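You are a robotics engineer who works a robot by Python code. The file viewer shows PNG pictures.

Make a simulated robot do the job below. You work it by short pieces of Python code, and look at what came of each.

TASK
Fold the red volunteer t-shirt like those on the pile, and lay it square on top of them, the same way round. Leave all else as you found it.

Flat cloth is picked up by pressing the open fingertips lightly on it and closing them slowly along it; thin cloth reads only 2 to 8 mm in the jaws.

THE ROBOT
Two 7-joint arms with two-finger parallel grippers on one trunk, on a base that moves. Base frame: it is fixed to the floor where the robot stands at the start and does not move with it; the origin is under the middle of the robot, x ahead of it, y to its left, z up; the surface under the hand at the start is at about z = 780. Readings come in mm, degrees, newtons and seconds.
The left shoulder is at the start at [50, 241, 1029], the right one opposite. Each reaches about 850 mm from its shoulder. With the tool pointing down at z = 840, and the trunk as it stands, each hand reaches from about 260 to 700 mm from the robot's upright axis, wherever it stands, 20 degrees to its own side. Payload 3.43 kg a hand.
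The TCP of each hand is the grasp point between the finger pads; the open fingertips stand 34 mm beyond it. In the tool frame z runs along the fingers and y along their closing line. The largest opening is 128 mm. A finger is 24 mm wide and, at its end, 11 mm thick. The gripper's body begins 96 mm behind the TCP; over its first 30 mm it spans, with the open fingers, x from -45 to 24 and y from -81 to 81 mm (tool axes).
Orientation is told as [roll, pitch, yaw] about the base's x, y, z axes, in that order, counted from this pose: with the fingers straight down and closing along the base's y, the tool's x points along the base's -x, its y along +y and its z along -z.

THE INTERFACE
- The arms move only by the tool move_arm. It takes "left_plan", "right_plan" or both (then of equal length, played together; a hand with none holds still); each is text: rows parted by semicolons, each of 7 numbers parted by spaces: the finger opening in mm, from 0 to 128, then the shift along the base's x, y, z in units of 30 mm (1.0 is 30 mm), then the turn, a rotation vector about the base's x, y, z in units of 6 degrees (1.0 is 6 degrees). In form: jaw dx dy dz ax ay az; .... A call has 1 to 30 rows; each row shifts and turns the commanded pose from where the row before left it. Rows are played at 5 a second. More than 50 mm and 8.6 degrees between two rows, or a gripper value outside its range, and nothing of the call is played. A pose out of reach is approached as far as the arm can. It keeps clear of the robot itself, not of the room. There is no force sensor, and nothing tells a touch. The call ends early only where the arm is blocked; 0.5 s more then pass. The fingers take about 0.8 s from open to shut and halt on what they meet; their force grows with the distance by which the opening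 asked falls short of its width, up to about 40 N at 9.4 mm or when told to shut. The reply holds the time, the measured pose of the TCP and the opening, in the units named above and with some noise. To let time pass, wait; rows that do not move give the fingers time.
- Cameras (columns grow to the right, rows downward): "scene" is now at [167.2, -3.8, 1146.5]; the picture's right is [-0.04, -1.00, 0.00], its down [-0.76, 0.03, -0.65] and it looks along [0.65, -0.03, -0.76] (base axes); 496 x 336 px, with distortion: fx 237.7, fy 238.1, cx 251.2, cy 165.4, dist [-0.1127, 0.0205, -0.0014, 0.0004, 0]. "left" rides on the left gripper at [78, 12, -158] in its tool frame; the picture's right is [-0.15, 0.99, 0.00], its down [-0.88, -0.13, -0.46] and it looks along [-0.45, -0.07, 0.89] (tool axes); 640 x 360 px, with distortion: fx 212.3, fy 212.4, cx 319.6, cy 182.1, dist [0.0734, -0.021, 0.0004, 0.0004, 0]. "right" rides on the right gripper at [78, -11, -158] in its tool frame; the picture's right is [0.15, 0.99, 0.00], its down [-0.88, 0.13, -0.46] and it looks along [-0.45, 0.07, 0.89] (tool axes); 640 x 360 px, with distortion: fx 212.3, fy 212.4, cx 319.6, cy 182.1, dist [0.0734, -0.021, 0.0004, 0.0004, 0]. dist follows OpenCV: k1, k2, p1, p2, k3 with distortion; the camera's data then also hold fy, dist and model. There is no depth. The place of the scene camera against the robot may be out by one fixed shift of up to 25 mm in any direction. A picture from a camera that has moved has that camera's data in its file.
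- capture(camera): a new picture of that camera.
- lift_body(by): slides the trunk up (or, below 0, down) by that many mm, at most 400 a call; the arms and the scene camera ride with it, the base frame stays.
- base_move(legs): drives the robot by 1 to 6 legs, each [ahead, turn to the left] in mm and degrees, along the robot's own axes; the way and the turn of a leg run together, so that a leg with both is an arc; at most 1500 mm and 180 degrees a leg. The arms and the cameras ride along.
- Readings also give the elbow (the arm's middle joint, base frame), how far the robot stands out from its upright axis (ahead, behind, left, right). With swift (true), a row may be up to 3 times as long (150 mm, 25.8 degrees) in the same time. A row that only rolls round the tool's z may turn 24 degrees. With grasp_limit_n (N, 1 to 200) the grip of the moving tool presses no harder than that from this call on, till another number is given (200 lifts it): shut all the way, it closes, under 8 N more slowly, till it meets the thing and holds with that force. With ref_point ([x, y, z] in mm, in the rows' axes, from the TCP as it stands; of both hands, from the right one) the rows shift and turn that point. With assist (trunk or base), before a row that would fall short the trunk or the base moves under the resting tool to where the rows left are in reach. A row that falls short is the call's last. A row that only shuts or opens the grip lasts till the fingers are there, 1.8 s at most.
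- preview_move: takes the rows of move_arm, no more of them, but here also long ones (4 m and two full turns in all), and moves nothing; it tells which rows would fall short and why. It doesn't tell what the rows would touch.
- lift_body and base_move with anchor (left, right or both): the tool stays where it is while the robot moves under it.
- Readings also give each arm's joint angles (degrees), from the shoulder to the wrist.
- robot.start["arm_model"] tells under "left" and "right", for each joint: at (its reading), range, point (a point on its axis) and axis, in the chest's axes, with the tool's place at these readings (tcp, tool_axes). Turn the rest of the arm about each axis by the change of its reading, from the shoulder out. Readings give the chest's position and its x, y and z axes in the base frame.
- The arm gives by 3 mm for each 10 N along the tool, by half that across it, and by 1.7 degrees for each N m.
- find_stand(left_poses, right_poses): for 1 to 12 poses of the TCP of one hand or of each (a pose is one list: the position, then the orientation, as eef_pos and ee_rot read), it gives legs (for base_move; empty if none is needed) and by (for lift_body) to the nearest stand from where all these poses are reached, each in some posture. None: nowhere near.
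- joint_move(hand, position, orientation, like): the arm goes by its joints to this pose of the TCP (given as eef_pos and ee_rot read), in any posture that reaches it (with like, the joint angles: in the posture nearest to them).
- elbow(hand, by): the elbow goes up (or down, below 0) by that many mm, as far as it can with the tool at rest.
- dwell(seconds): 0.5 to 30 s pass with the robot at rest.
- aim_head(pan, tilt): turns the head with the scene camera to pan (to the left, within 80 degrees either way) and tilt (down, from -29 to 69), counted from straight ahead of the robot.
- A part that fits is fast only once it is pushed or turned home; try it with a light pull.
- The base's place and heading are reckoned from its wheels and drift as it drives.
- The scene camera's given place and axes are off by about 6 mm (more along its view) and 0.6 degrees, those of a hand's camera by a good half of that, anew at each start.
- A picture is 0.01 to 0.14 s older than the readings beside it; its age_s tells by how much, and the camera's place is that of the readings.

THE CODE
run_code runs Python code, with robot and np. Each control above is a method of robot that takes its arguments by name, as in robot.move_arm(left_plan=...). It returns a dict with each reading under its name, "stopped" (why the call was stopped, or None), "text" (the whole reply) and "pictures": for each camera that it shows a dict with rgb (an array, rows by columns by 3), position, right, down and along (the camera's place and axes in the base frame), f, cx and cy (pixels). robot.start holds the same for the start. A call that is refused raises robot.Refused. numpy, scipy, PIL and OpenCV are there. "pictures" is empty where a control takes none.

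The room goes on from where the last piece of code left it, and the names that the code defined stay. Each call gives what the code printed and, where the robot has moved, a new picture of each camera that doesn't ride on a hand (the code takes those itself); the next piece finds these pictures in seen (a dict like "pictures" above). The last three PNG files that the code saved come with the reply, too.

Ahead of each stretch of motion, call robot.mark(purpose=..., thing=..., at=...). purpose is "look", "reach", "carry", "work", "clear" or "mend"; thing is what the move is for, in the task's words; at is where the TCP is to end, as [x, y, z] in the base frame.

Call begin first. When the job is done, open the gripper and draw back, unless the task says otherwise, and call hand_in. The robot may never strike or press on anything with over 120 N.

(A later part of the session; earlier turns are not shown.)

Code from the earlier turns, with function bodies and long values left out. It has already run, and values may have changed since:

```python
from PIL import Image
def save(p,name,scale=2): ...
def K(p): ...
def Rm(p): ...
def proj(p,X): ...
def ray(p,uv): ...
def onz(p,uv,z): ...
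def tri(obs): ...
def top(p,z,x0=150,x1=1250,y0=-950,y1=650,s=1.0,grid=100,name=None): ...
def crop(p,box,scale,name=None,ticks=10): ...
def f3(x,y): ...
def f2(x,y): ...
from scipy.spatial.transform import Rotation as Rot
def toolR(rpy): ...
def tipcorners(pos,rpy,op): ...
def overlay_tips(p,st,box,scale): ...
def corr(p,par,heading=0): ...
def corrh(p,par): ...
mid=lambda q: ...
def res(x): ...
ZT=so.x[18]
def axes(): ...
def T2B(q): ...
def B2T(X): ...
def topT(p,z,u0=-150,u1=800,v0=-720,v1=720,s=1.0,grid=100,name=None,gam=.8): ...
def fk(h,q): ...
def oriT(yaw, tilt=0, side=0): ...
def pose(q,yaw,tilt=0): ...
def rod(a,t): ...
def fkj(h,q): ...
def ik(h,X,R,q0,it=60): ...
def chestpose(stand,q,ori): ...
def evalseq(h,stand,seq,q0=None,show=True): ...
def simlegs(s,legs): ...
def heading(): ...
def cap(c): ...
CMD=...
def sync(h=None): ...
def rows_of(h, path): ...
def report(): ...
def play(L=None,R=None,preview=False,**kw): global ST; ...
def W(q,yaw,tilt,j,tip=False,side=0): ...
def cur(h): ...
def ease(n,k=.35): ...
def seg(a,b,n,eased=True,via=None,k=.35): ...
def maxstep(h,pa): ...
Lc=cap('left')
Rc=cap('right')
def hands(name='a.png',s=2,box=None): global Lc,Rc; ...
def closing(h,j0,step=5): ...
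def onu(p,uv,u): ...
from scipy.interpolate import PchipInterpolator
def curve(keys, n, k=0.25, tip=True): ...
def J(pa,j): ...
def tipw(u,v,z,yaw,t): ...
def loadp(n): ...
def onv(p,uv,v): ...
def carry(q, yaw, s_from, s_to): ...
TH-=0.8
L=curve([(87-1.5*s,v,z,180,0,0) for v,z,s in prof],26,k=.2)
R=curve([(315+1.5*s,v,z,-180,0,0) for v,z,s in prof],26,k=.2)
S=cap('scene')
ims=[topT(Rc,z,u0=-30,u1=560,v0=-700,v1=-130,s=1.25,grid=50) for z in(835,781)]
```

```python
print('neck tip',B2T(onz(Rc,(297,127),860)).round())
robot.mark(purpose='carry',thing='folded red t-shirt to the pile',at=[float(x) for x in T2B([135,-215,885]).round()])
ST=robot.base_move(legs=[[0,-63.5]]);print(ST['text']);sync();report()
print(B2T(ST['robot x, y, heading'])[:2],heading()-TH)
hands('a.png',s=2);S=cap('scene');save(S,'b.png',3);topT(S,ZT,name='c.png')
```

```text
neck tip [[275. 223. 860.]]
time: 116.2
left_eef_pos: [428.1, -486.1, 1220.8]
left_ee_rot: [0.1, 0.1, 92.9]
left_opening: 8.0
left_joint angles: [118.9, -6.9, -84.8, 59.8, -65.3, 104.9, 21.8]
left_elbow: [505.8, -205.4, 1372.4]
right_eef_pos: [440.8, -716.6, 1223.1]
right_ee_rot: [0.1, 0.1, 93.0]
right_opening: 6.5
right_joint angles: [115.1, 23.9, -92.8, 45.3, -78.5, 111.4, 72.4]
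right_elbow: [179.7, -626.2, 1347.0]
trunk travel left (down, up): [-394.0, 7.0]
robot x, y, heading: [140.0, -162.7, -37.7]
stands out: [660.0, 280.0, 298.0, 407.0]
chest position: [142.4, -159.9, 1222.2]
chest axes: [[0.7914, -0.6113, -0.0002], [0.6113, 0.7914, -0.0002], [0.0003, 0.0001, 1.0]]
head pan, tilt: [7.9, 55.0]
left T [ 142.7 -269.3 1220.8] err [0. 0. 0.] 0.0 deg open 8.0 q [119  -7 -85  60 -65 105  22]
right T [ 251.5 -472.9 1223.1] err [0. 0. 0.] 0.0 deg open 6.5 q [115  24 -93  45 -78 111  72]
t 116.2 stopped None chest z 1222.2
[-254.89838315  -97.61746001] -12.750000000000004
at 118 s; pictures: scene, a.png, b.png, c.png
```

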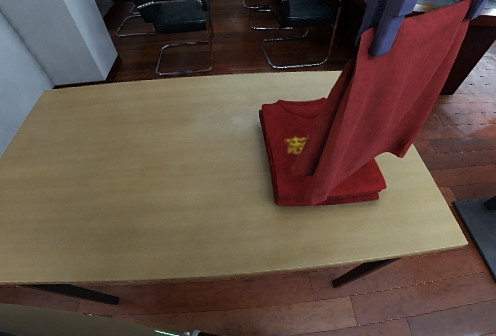

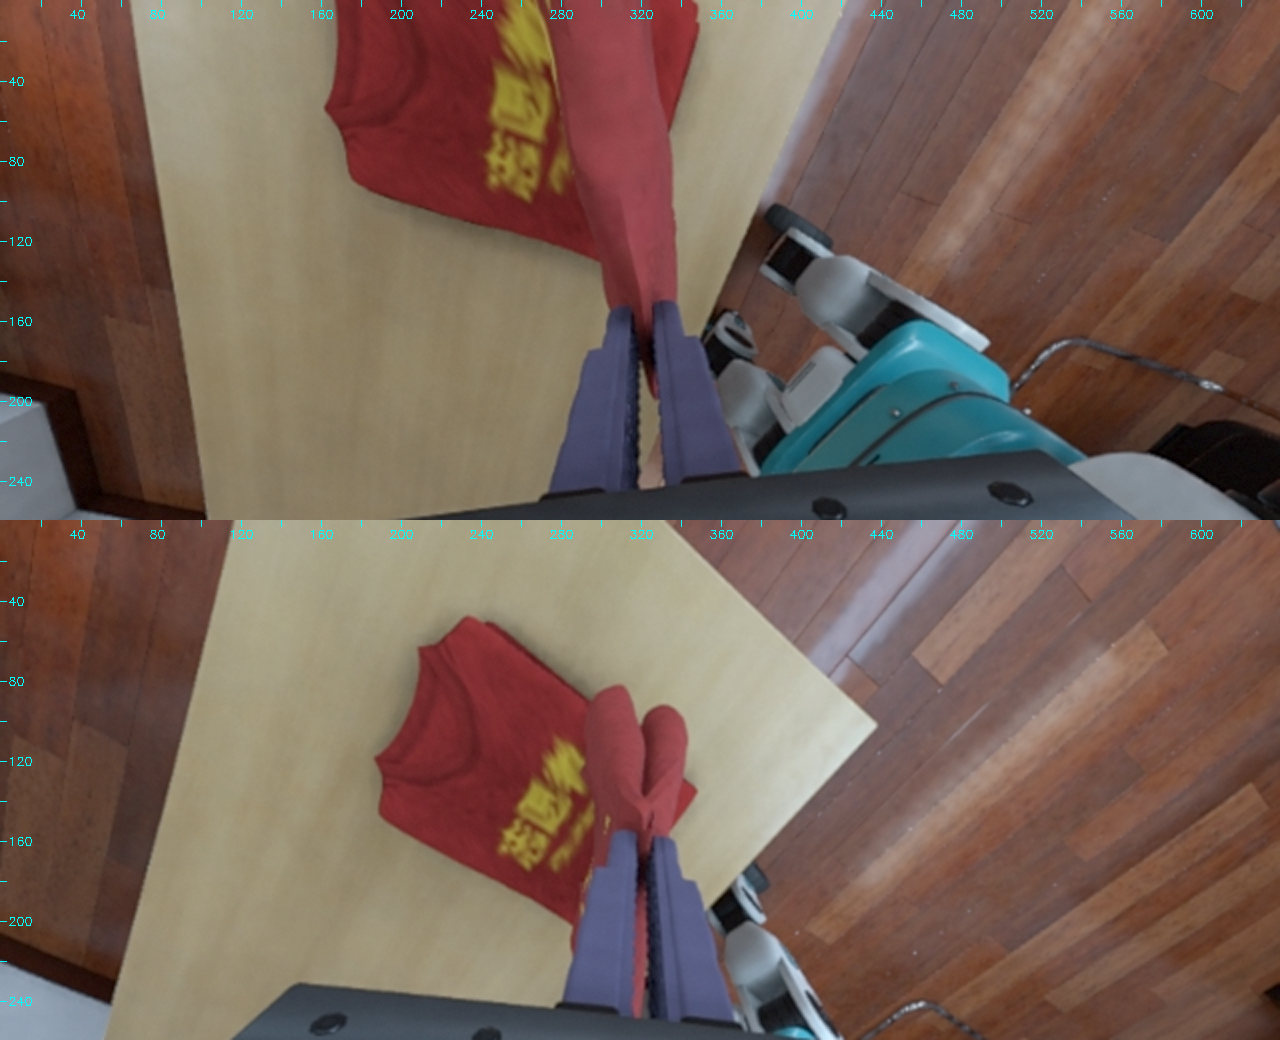

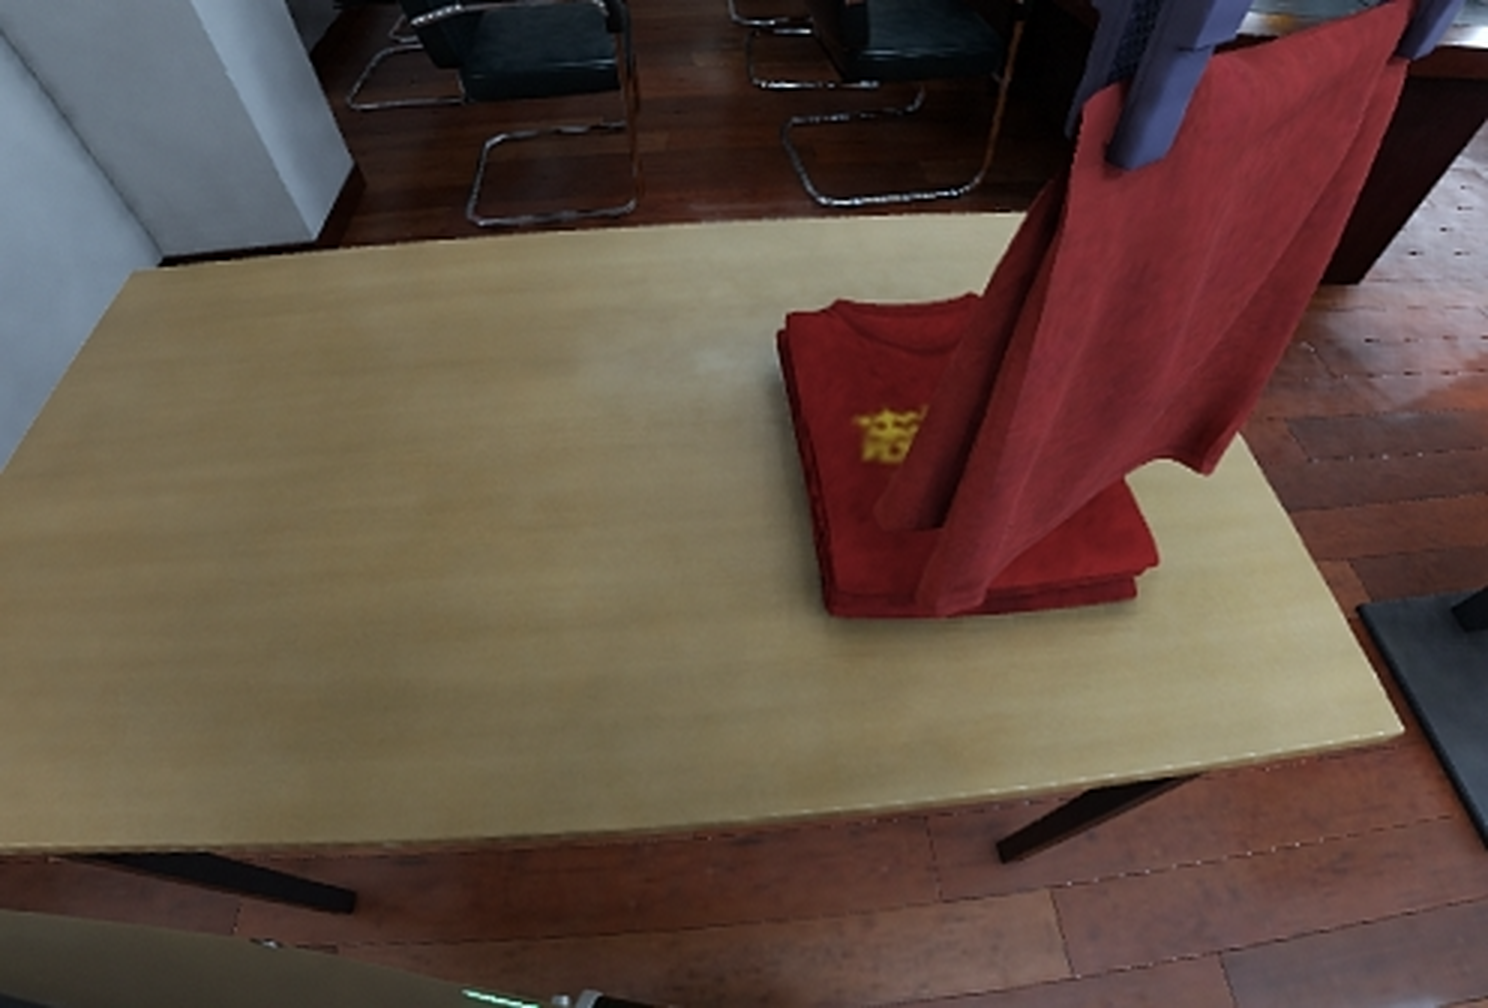

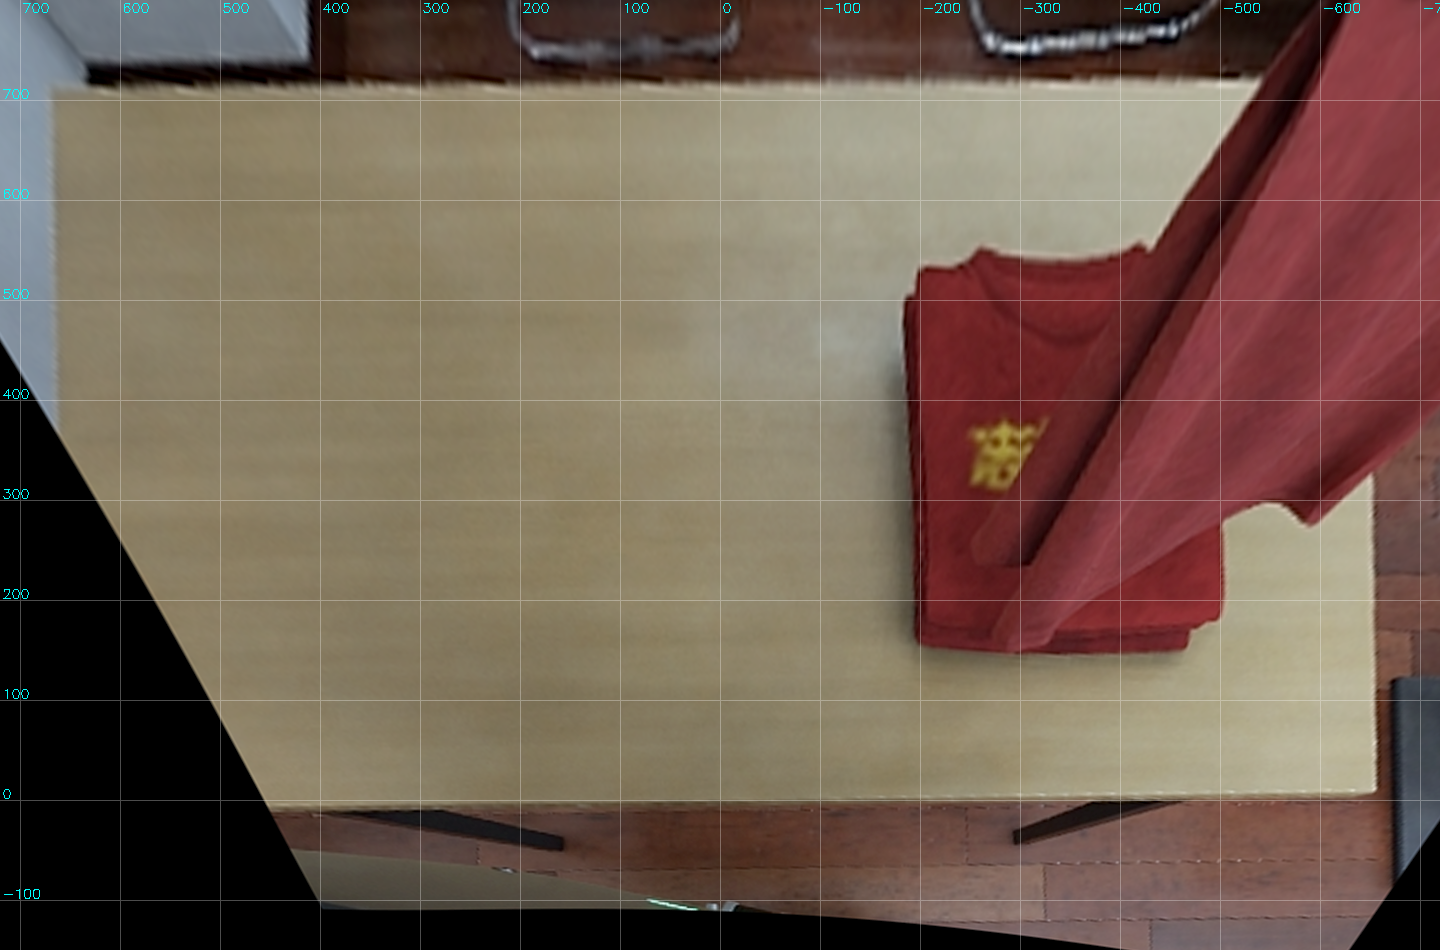

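```python
O=T2B([0,2,0]);TH+=0.6;EU,EV=axes()
ims=[topT(p,835,u0=80,u1=560,v0=-540,v1=-130,s=1.2,grid=50) for p in(S,Lc,Rc)]
Image.fromarray(np.hstack(ims)).save('a.png')
for n,o in dict(neckL=[(S,f3(839,299)),(Lc,f2(324,107)),(Rc,f2(374,758-520))],neckR=[(S,f3(972,293)),(Rc,f2(418,647-520))],nearR=[(S,f3(1158,562)),(Rc,f2(697,792-520))],farL=[(S,f3(789,312)),(Lc,f2(351,178)),(Rc,f2(379,812-520))],tabcorner=[(S,f3(1404,731)),(Rc,f2(878,725-520))]).items():
    X,e=tri(o);print(n,B2T(X).round(),np.round(e,1))
print(B2T(ST['robot x, y, heading'])[:2],heading()-TH,B2T(CMD['left']['p']),B2T(CMD['right']['p']),np.linalg.norm(CMD['left']['p']-CMD['right']['p']))
```

```text
neckL [ 502. -261.  819.] [3.1 2.2 2.8]
neckR [ 504. -408.  818.] [1.8 1.8]
nearR [ 150. -470.  831.] [3.1 3.1]
farL [ 468. -202.  831.] [3.3 0.5 3.8]
tabcorner [   0. -667.  776.] [4.3 4.3]
[-255.92757945  -96.94275708] -13.350000000000005 [ 139.88505269 -272.78794535 1220.8       ] [ 246.49266071 -477.54721355 1223.1       ] 230.86106211312466
at 118 s; pictures: a.png
```

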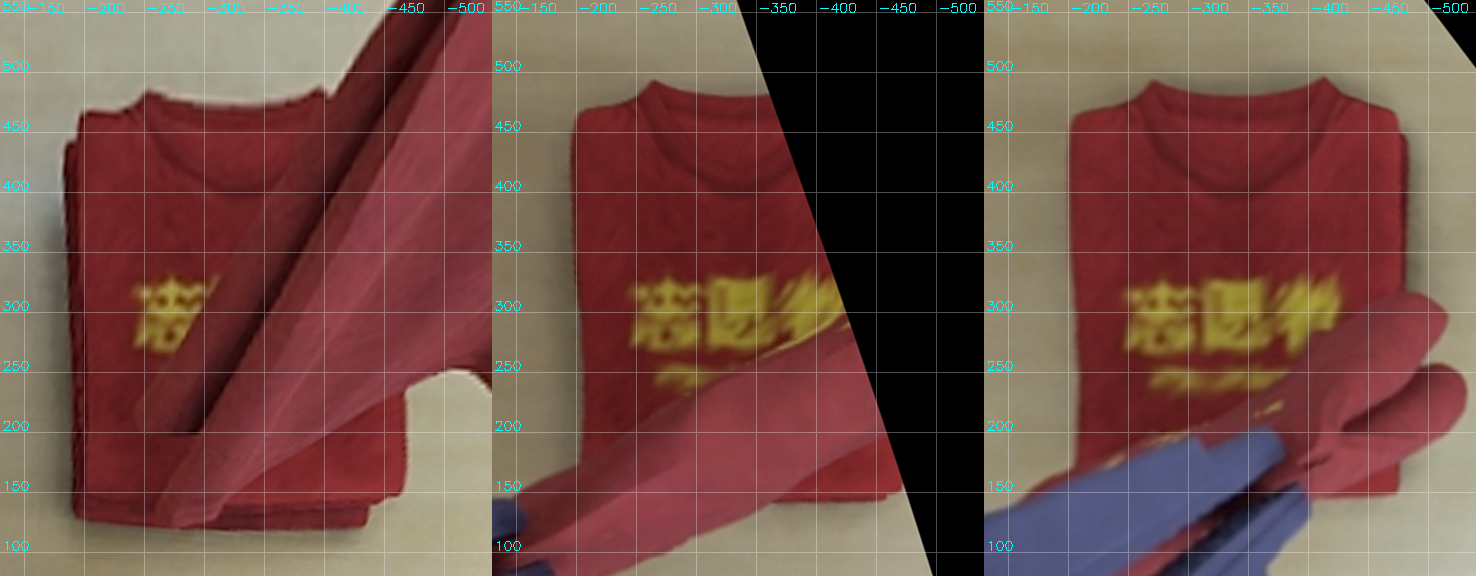

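```python
def pair(u,v,z,dl,t,j,half=115.5):
    r=Rot.from_euler('z',TH+dl,degrees=True)*Rot.from_euler('y',-t,degrees=True)*Rot.from_euler('z',90,degrees=True)
    e=np.array([-np.sin(np.radians(dl)),np.cos(np.radians(dl)),0])*half
    return [(T2B(np.array([u,v,z])+s*e)-r.apply([0,0,-34.]),r,float(j)) for s in(1,-1)]
def paircurve(keys,n,k=.25):
    a=np.array(keys,float);s=np.r_[0,np.cumsum(np.linalg.norm(np.diff(a[:,:3],axis=0),axis=1))];f=PchipInterpolator(s/s[-1],a)
    w=[pair(*x) for x in f(ease(n,k))];return [x[0] for x in w],[x[1] for x in w]
c=(B2T(CMD['left']['p'])+B2T(CMD['right']['p']))/2
L,R=paircurve([(c[0],c[1],c[2]-34,27.4,0,0),(340,-348,1188,11,24,0),(500,-334,1180,0,46,0)],20,k=.4)
print(maxstep('left',L),maxstep('right',R));play(L,R,preview=True)
play(L,R)
hands('a.png',s=2);S=cap('scene');crop(S,(200,0,496,260),4,'b.png')
```

```text
(np.float64(24.4), np.float64(4.0)) (np.float64(17.0), np.float64(4.0))
every row is in reach
left T [ 474.6 -217.9 1205.3] err [-0.9  0.6  1.7] 0.3 deg open 7.7 q [ 110   -6 -105   37 -103   70  -31]
right T [ 475.  -448.1 1203. ] err [-0.6  1.4 -0.6] 0.5 deg open 6.1 q [104  14 -89  33 -92  58  98]
t 126.7 stopped None chest z 1222.2
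at 128 s; pictures: scene, a.png, b.png
```

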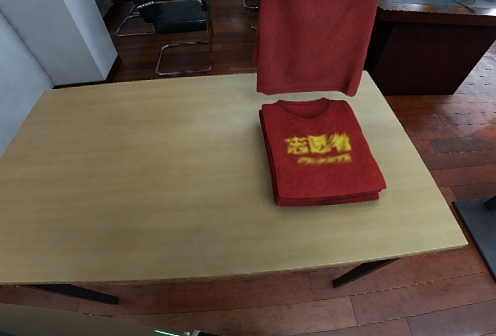

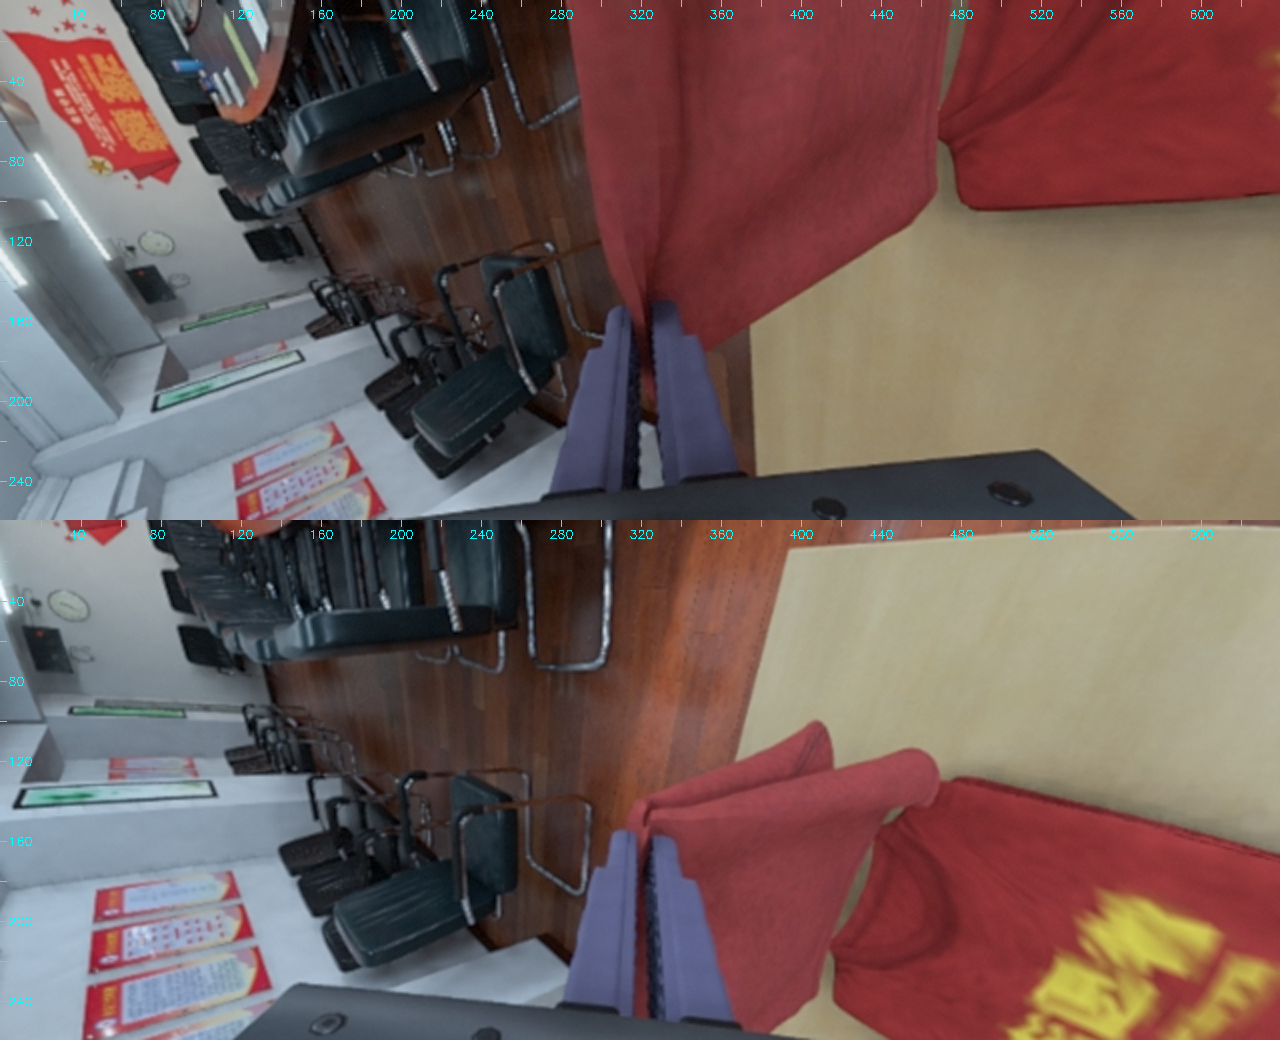

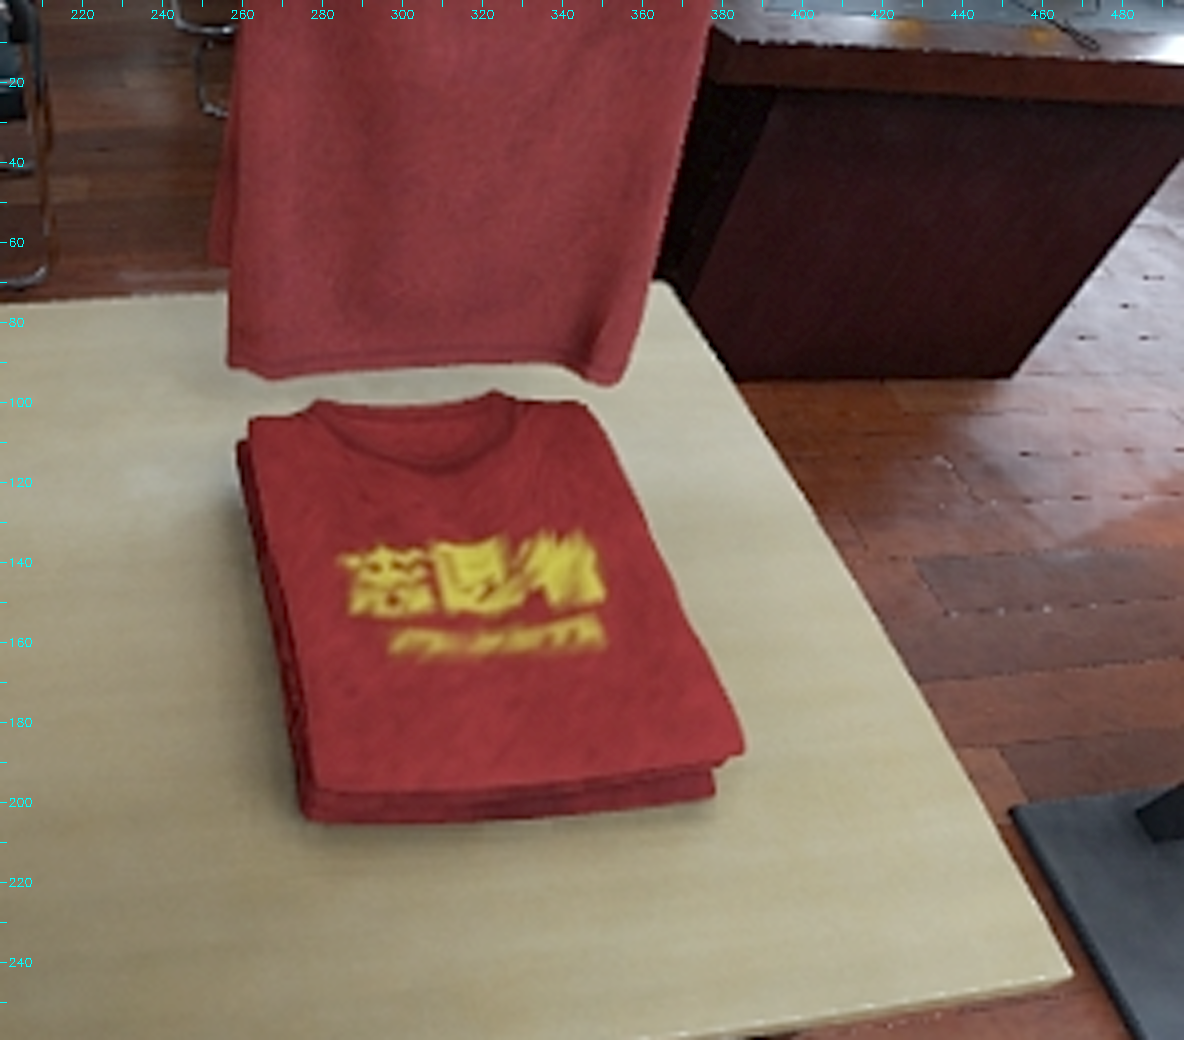

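```python
for n,o in dict(hemR=[(S,(350,96)),(Rc,(470,128))],hemL=[(S,(257,91)),(Lc,(455,112))],hemL2=[(S,(267,94)),(Lc,(468,94))],shL=[(S,(252,65))]).items():
    if len(o)>1: X,e=tri(o);print(n,B2T(X).round(),np.round(e,1))
print(B2T(onz(S,[(257,91),(355,93),(305,91)],864)).round(),B2T(onz(Rc,[(458,114),(408,100)],875)).round(), B2T(onz(S,[(252,65)],895)).round())
print('pile',B2T(onz(S,[(262,104),(346,100),(385.5,186),(278,194),(330,196)],833)).round())
```

```text
hemR [ 462. -476.  853.] [4.1 4.1]
hemL [ 494. -187.  862.] [3. 3.]
hemL2 [ 479. -216.  860.] [2.8 2.8]
[[ 493. -184.  864.]
 [ 466. -486.  864.]
 [ 483. -331.  864.]] [[ 481. -498.  875.]
 [ 574. -506.  875.]] [[ 587. -177.  895.]]
pile [[ 469. -198.  833.]
 [ 471. -468.  833.]
 [ 153. -466.  833.]
 [ 156. -201.  833.]
 [ 140. -321.  833.]]
at 128 s; pictures: none, as the robot has not moved
```

```python
def pair(u,v,z,dl,t,j,toe=0,half=115.5):
    r=Rot.from_euler('z',TH+dl,degrees=True)*Rot.from_euler('y',-t,degrees=True)
    e=np.array([-np.sin(np.radians(dl)),np.cos(np.radians(dl)),0])*half
    return [(T2B(np.array([u,v,z])+s*e)-r.apply([0,0,-34.]),r*Rot.from_euler('x',-s*toe,degrees=True)*Rot.from_euler('z',90,degrees=True),float(j)) for s in(1,-1)]
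w=[pair(500-6*s,-334,1180-3*s,0,46,0,13*s) for s in ease(7)]
L=[x[0] for x in w];R=[x[1] for x in w]
print([B2T(x[-1][0]+x[-1][1].apply([0,0,-34.])).round() for x in(L,R)]);play(L,R,preview=True)
Sb,Lb,Rb=S,Lc,Rc
play(L,R)
hands('a.png',s=2);S=cap('scene');Image.fromarray(np.hstack([crop(p,(230,0,400,130),4) for p in(Sb,S)])).save('b.png')
```

```text
[array([ 493., -226., 1178.]), array([ 493., -442., 1178.])]
every row is in reach
left T [ 469.  -217.7 1201.3] err [-0.5  0.8  0.7] 0.4 deg open 7.7 q [ 110    8 -101   55 -102   61  -29]
right T [ 470.  -450.3 1199.8] err [ 0.5 -0.8 -0.8] 0.1 deg open 6.1 q [101  14 -79  24 -80  61  78]
t 130.1 stopped None chest z 1222.2
at 130 s; pictures: scene, a.png, b.png
```

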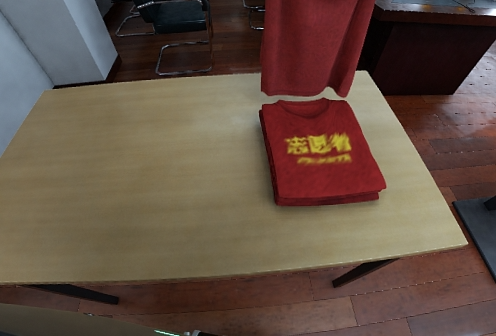

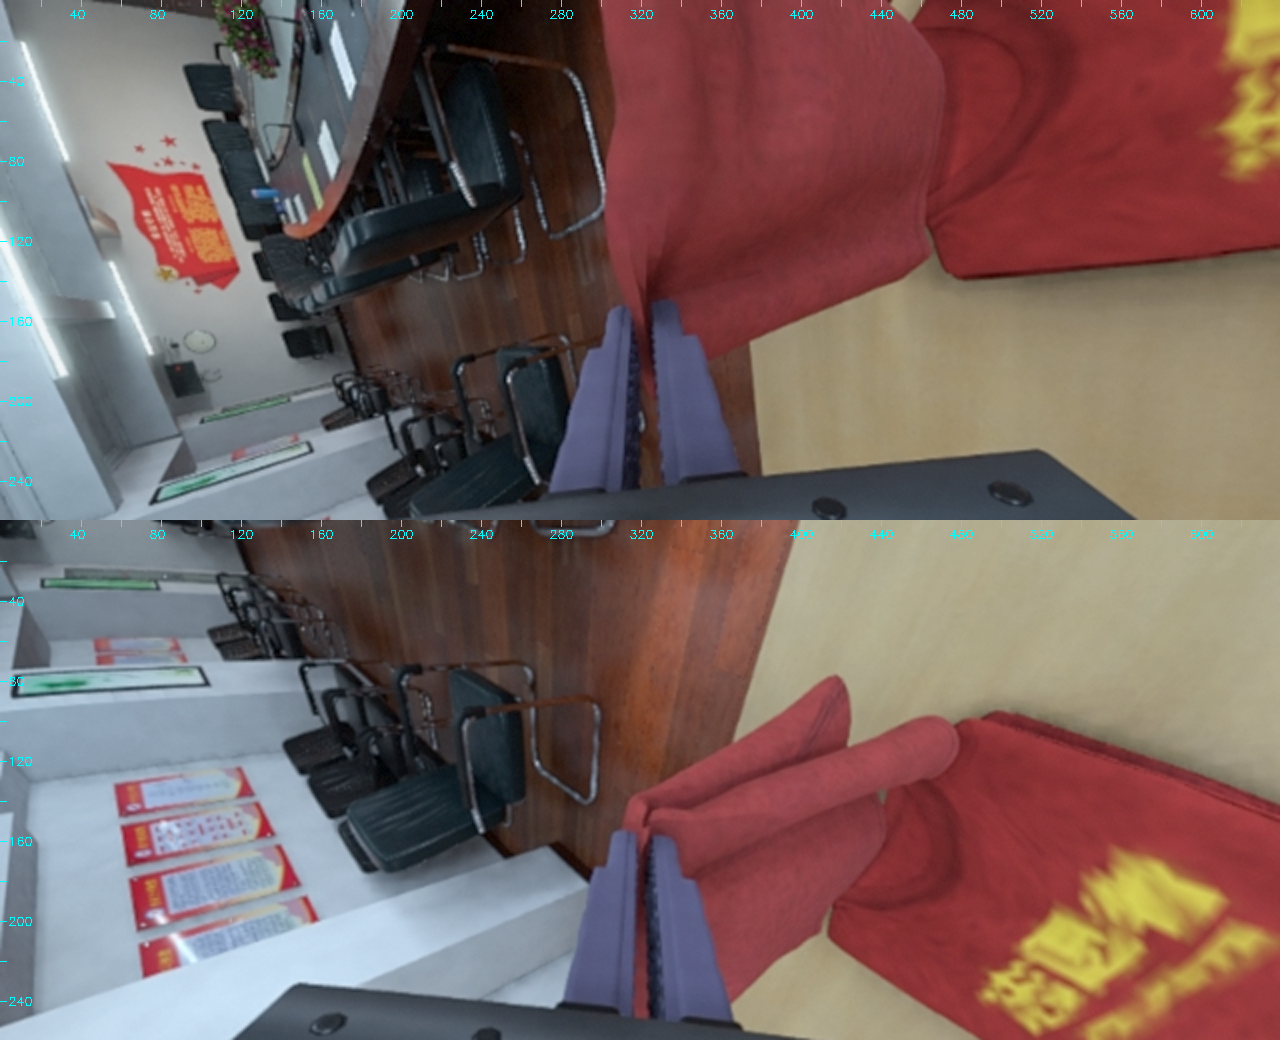

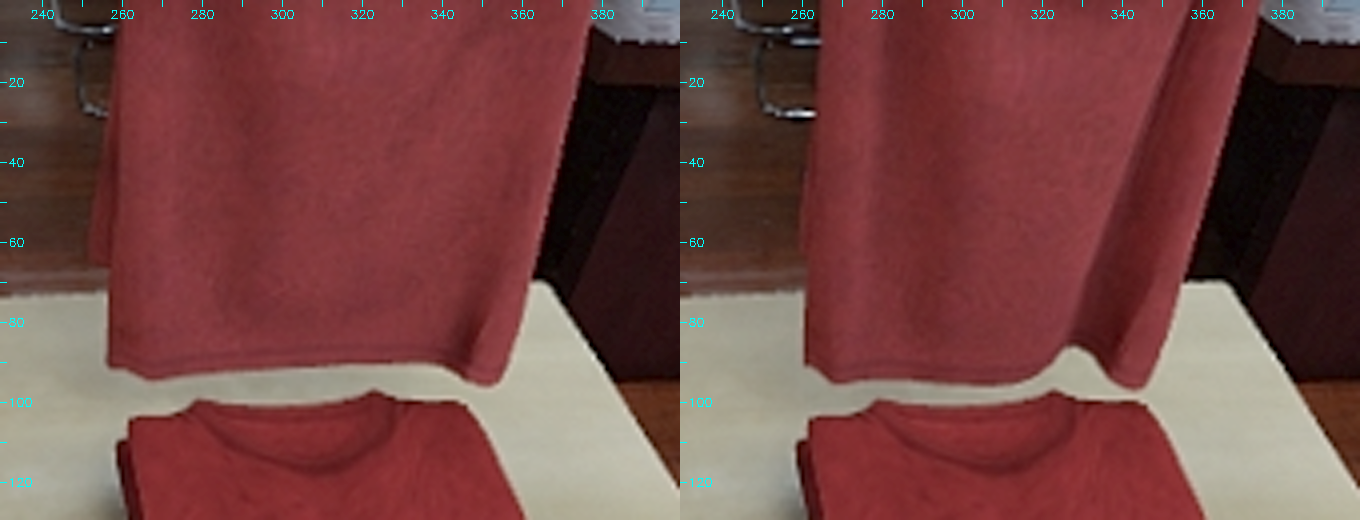

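```python
print('before',B2T(onz(Rb,[(408,100),(458,114)],890)).round(),B2T(onz(Rb,[(478,129)],833)).round())
print('after',B2T(onz(Rc,[(417,78),(466,98)],888)).round(),B2T(onz(Rc,[(484,100)],833)).round())
print(B2T(onz(S,[(261,91),(349,93),(327,86),(310,95),(344,96)],860)).round(),B2T(onz(S,[(259.5,60)],900)).round())
Image.fromarray(np.hstack([crop(p,(300,60,500,240),4) for p in(Rb,Rc)])).save('a.png')
```

```text
before [[ 568. -506.  890.]
 [ 477. -499.  890.]] [[ 451. -478.  833.]]
after [[ 564. -481.  888.]
 [ 477. -476.  888.]] [[ 463. -471.  833.]]
[[ 497. -197.  860.]
 [ 472. -470.  860.]
 [ 510. -409.  860.]
 [ 468. -343.  860.]
 [ 458. -449.  860.]] [[ 606. -203.  900.]]
at 130 s; pictures: a.png
```

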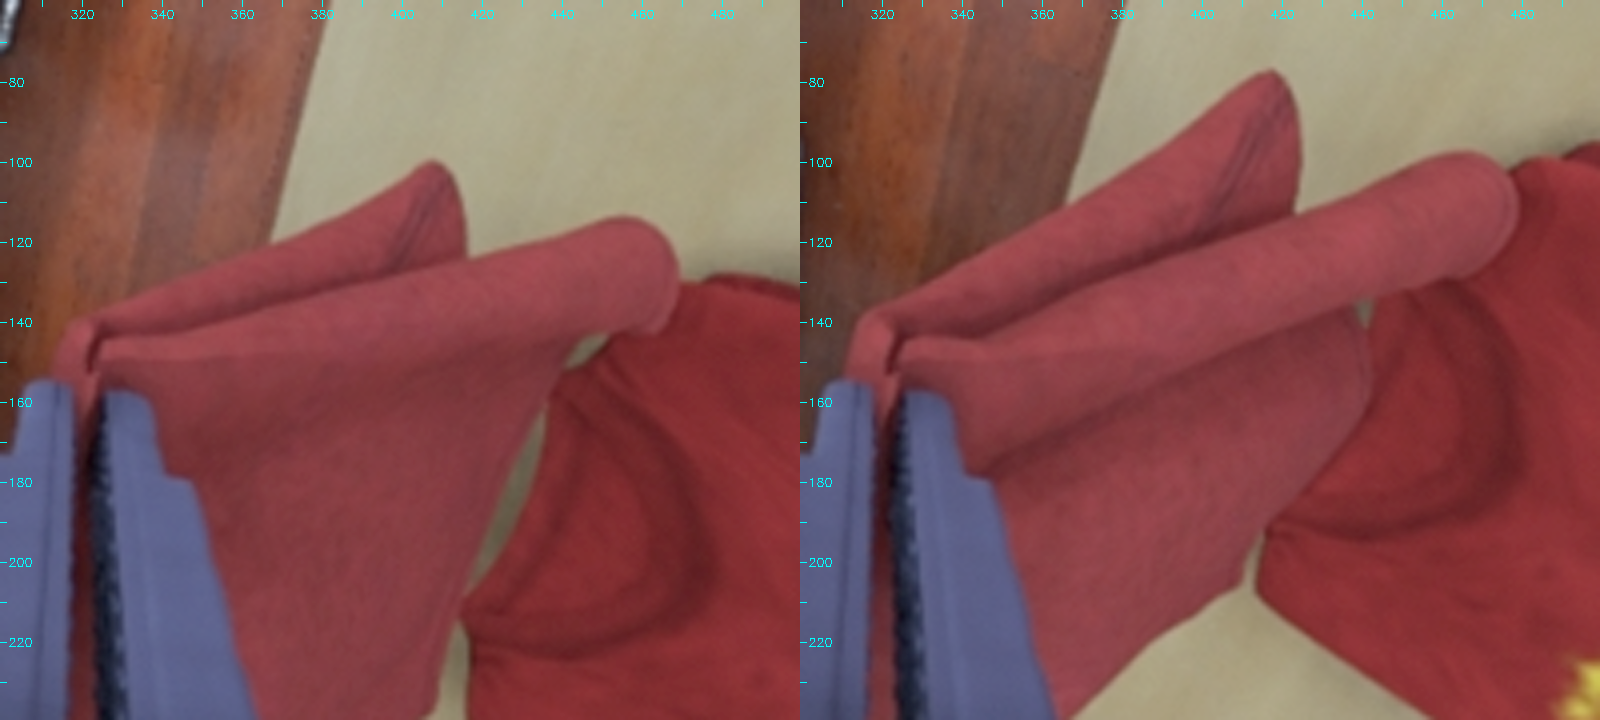

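```python
keys=[(494,-334,1177,0,46,0,13),(490,-334,1158,0,46,0,12),(450,-334,1134,0,45,0,11),(390,-334,1095,0,43,0,10),(325,-334,1042,0,41,0,10),(262,-334,980,0,39,0,9),(215,-334,925,0,37,0,8),(189,-334,884,0,35,0,6),(175,-334,862,0,35,0,4)]
L,R=paircurve(keys,28,k=.2)
print(maxstep('left',L),maxstep('right',R));play(L,R,preview=True)
```

```text
(np.float64(19.3), np.float64(1.1)) (np.float64(19.3), np.float64(1.1))
every row is in reach
at 130 s; pictures: scene
```

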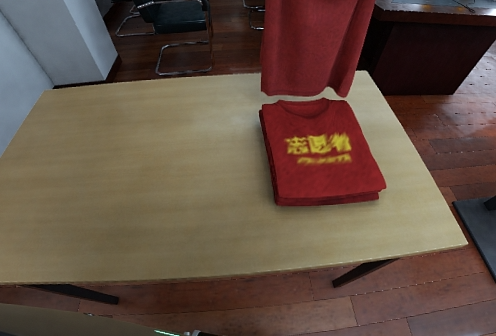

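```python
play(L,R)
hands('a.png',s=2);S=cap('scene');crop(S,(200,50,496,290),4,'b.png')
Image.fromarray(np.hstack([topT(p,855,u0=80,u1=600,v0=-560,v1=-130,s=1.15,grid=50) for p in(S,Lc,Rc)])).save('c.png')
```

```text
left T [ 156.4 -217.   890.7] err [0.9 1.5 0.8] 0.4 deg open 7.7 q [  93   -2 -120  106 -128   79   42]
right T [ 158.  -448.6  889.9] err [2.5 0.9 0. ] 0.2 deg open 6.1 q [  76   68 -103  119 -136   44  146]
t 136.5 stopped None chest z 1222.3
at 136 s; pictures: scene, a.png, b.png, c.png
```

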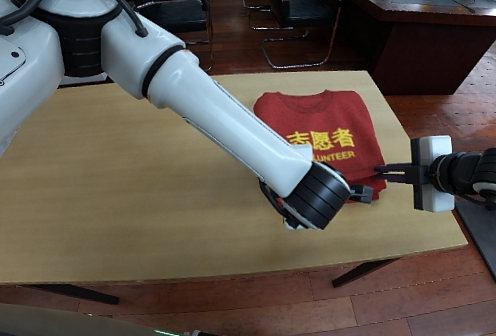

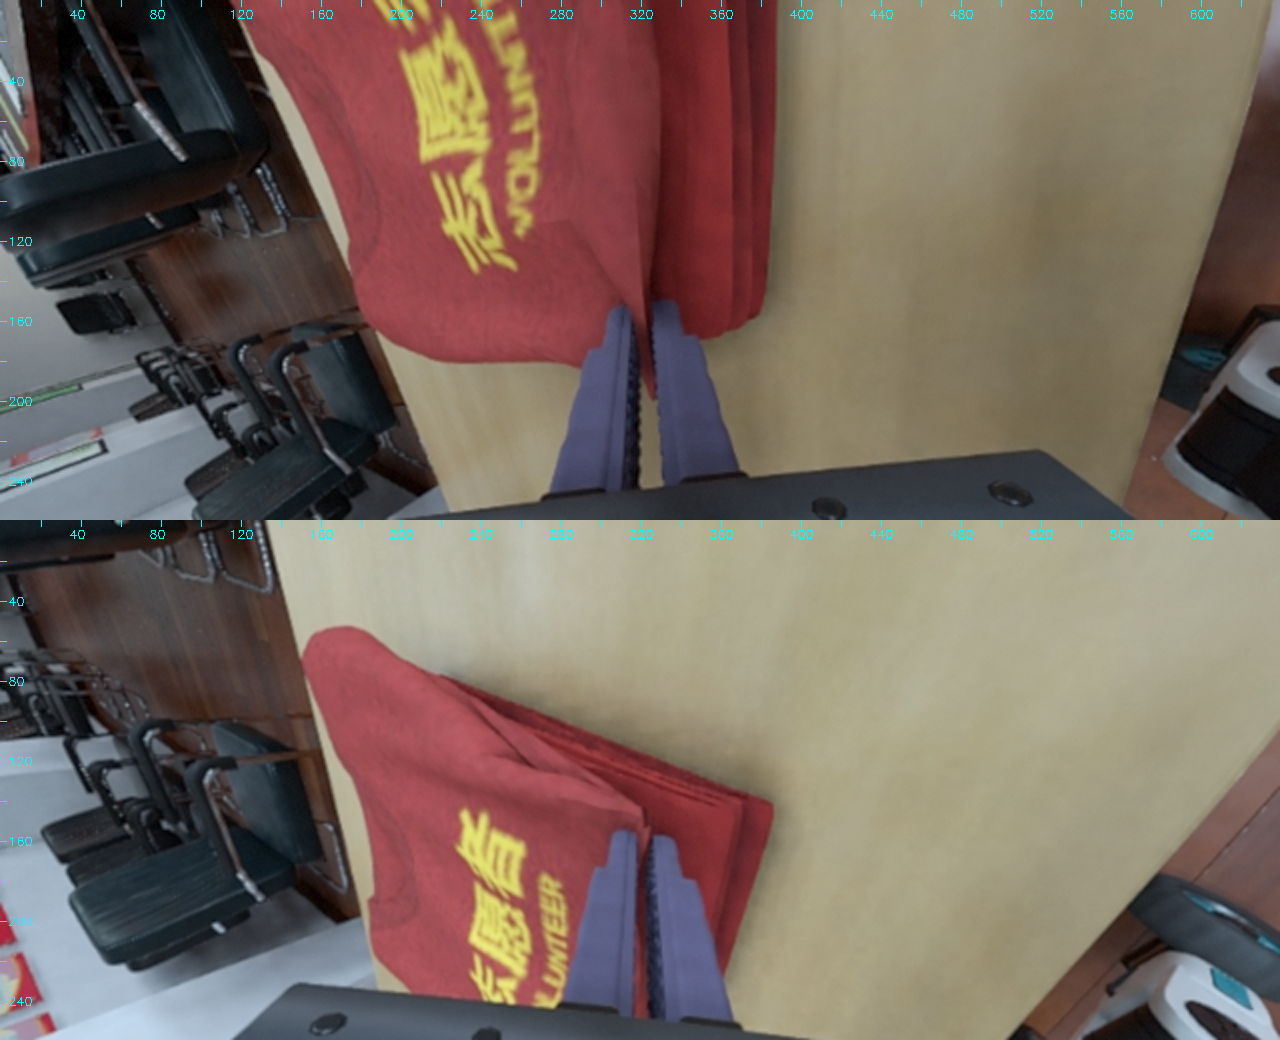

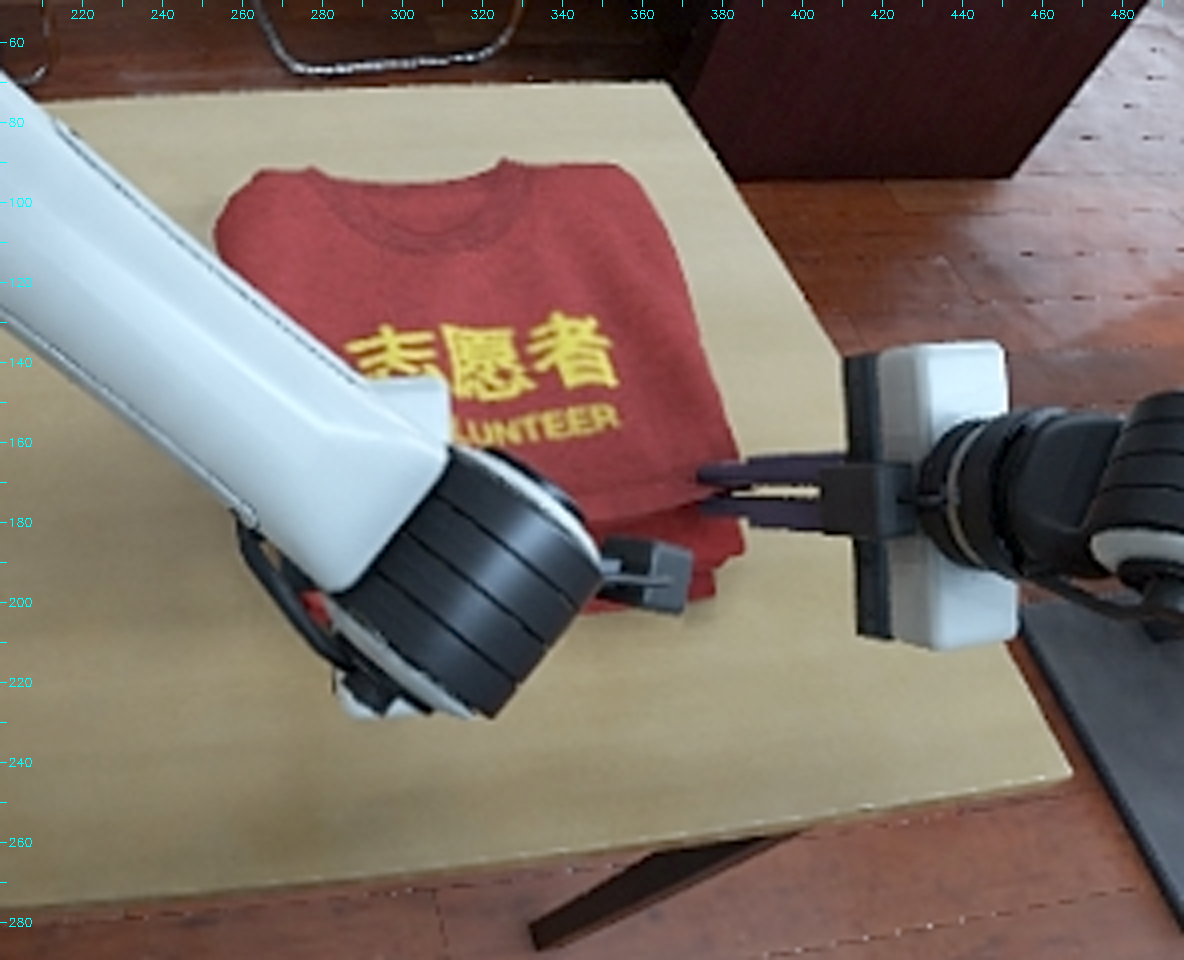

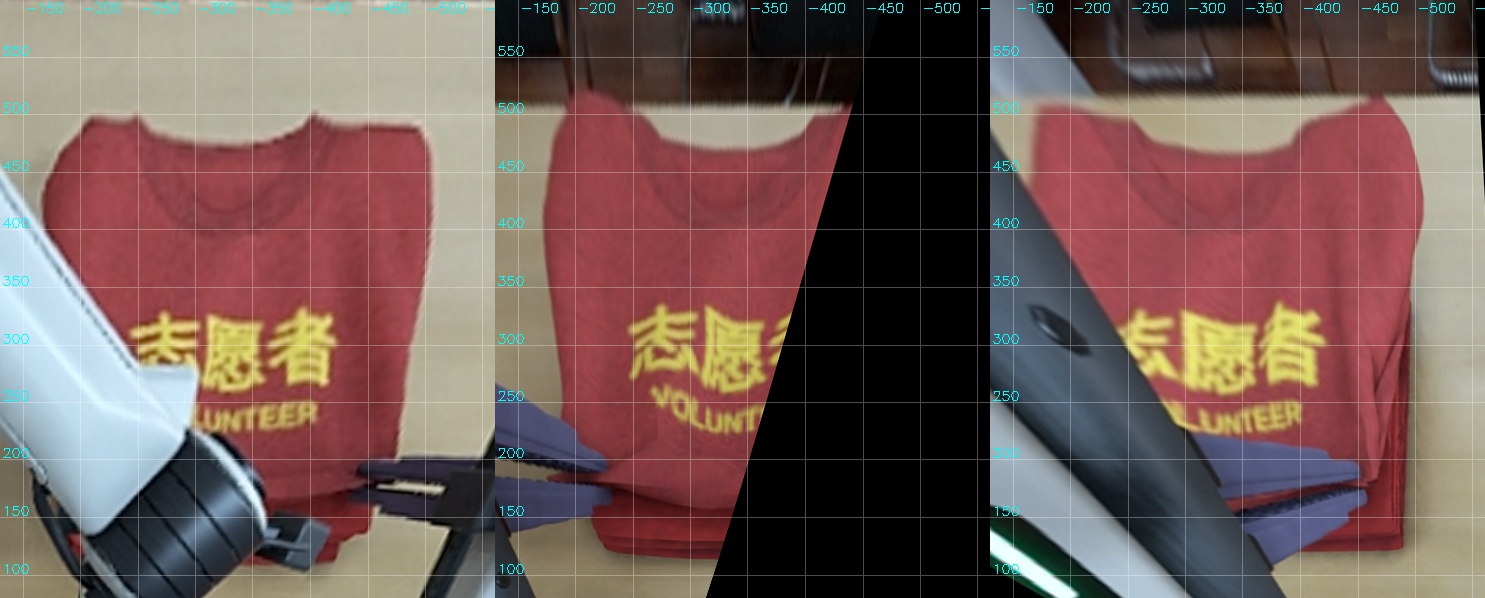

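```python
robot.mark(purpose='clear',thing='fold of the red t-shirt on the pile',at=[float(x) for x in T2B([125,-160,925]).round()])
rel=[(173,-334,858,0,35,0,3),(171,-334,856,0,35,0,2),(170,-334,857,0,35,20,2),(169,-334,858,0,35,32,2),(167,-334,859,0,34.5,32,2),(161,-334,861,0,33.5,32,2),(151,-334,866,0,32,32,2),(141,-334,876,0,30,32,2,118),(137,-334,892,0,28,32,2,130),(140,-334,905,0,27,32,2,150),(148,-334,912,0,27,32,2,170),(156,-334,914,0,27,32,2,182)]
w=[pair(*x) for x in rel];L=[x[0] for x in w];R=[x[1] for x in w]
play(L,R,preview=True);play(L,R)
hands('a.png',s=2);S=cap('scene');crop(S,(200,50,496,290),4,'b.png')
Image.fromarray(np.hstack([topT(p,855,u0=80,u1=600,v0=-560,v1=-130,s=1.15,grid=50) for p in(S,Lc,Rc)])).save('c.png')
```

```text
every row is in reach
left T [ 141.1 -152.4  944.4] err [ 0.5 -0.4  0.1] 0.5 deg open 31.8 q [ 100   12 -112  121 -116   81   36]
right T [ 142.1 -516.3  942.8] err [ 1.5 -0.3 -1.5] 0.4 deg open 32.2 q [  84   75  -97  116 -110   55  124]
t 140.0 stopped None chest z 1222.3
at 140 s; pictures: scene, a.png, b.png, c.png
```

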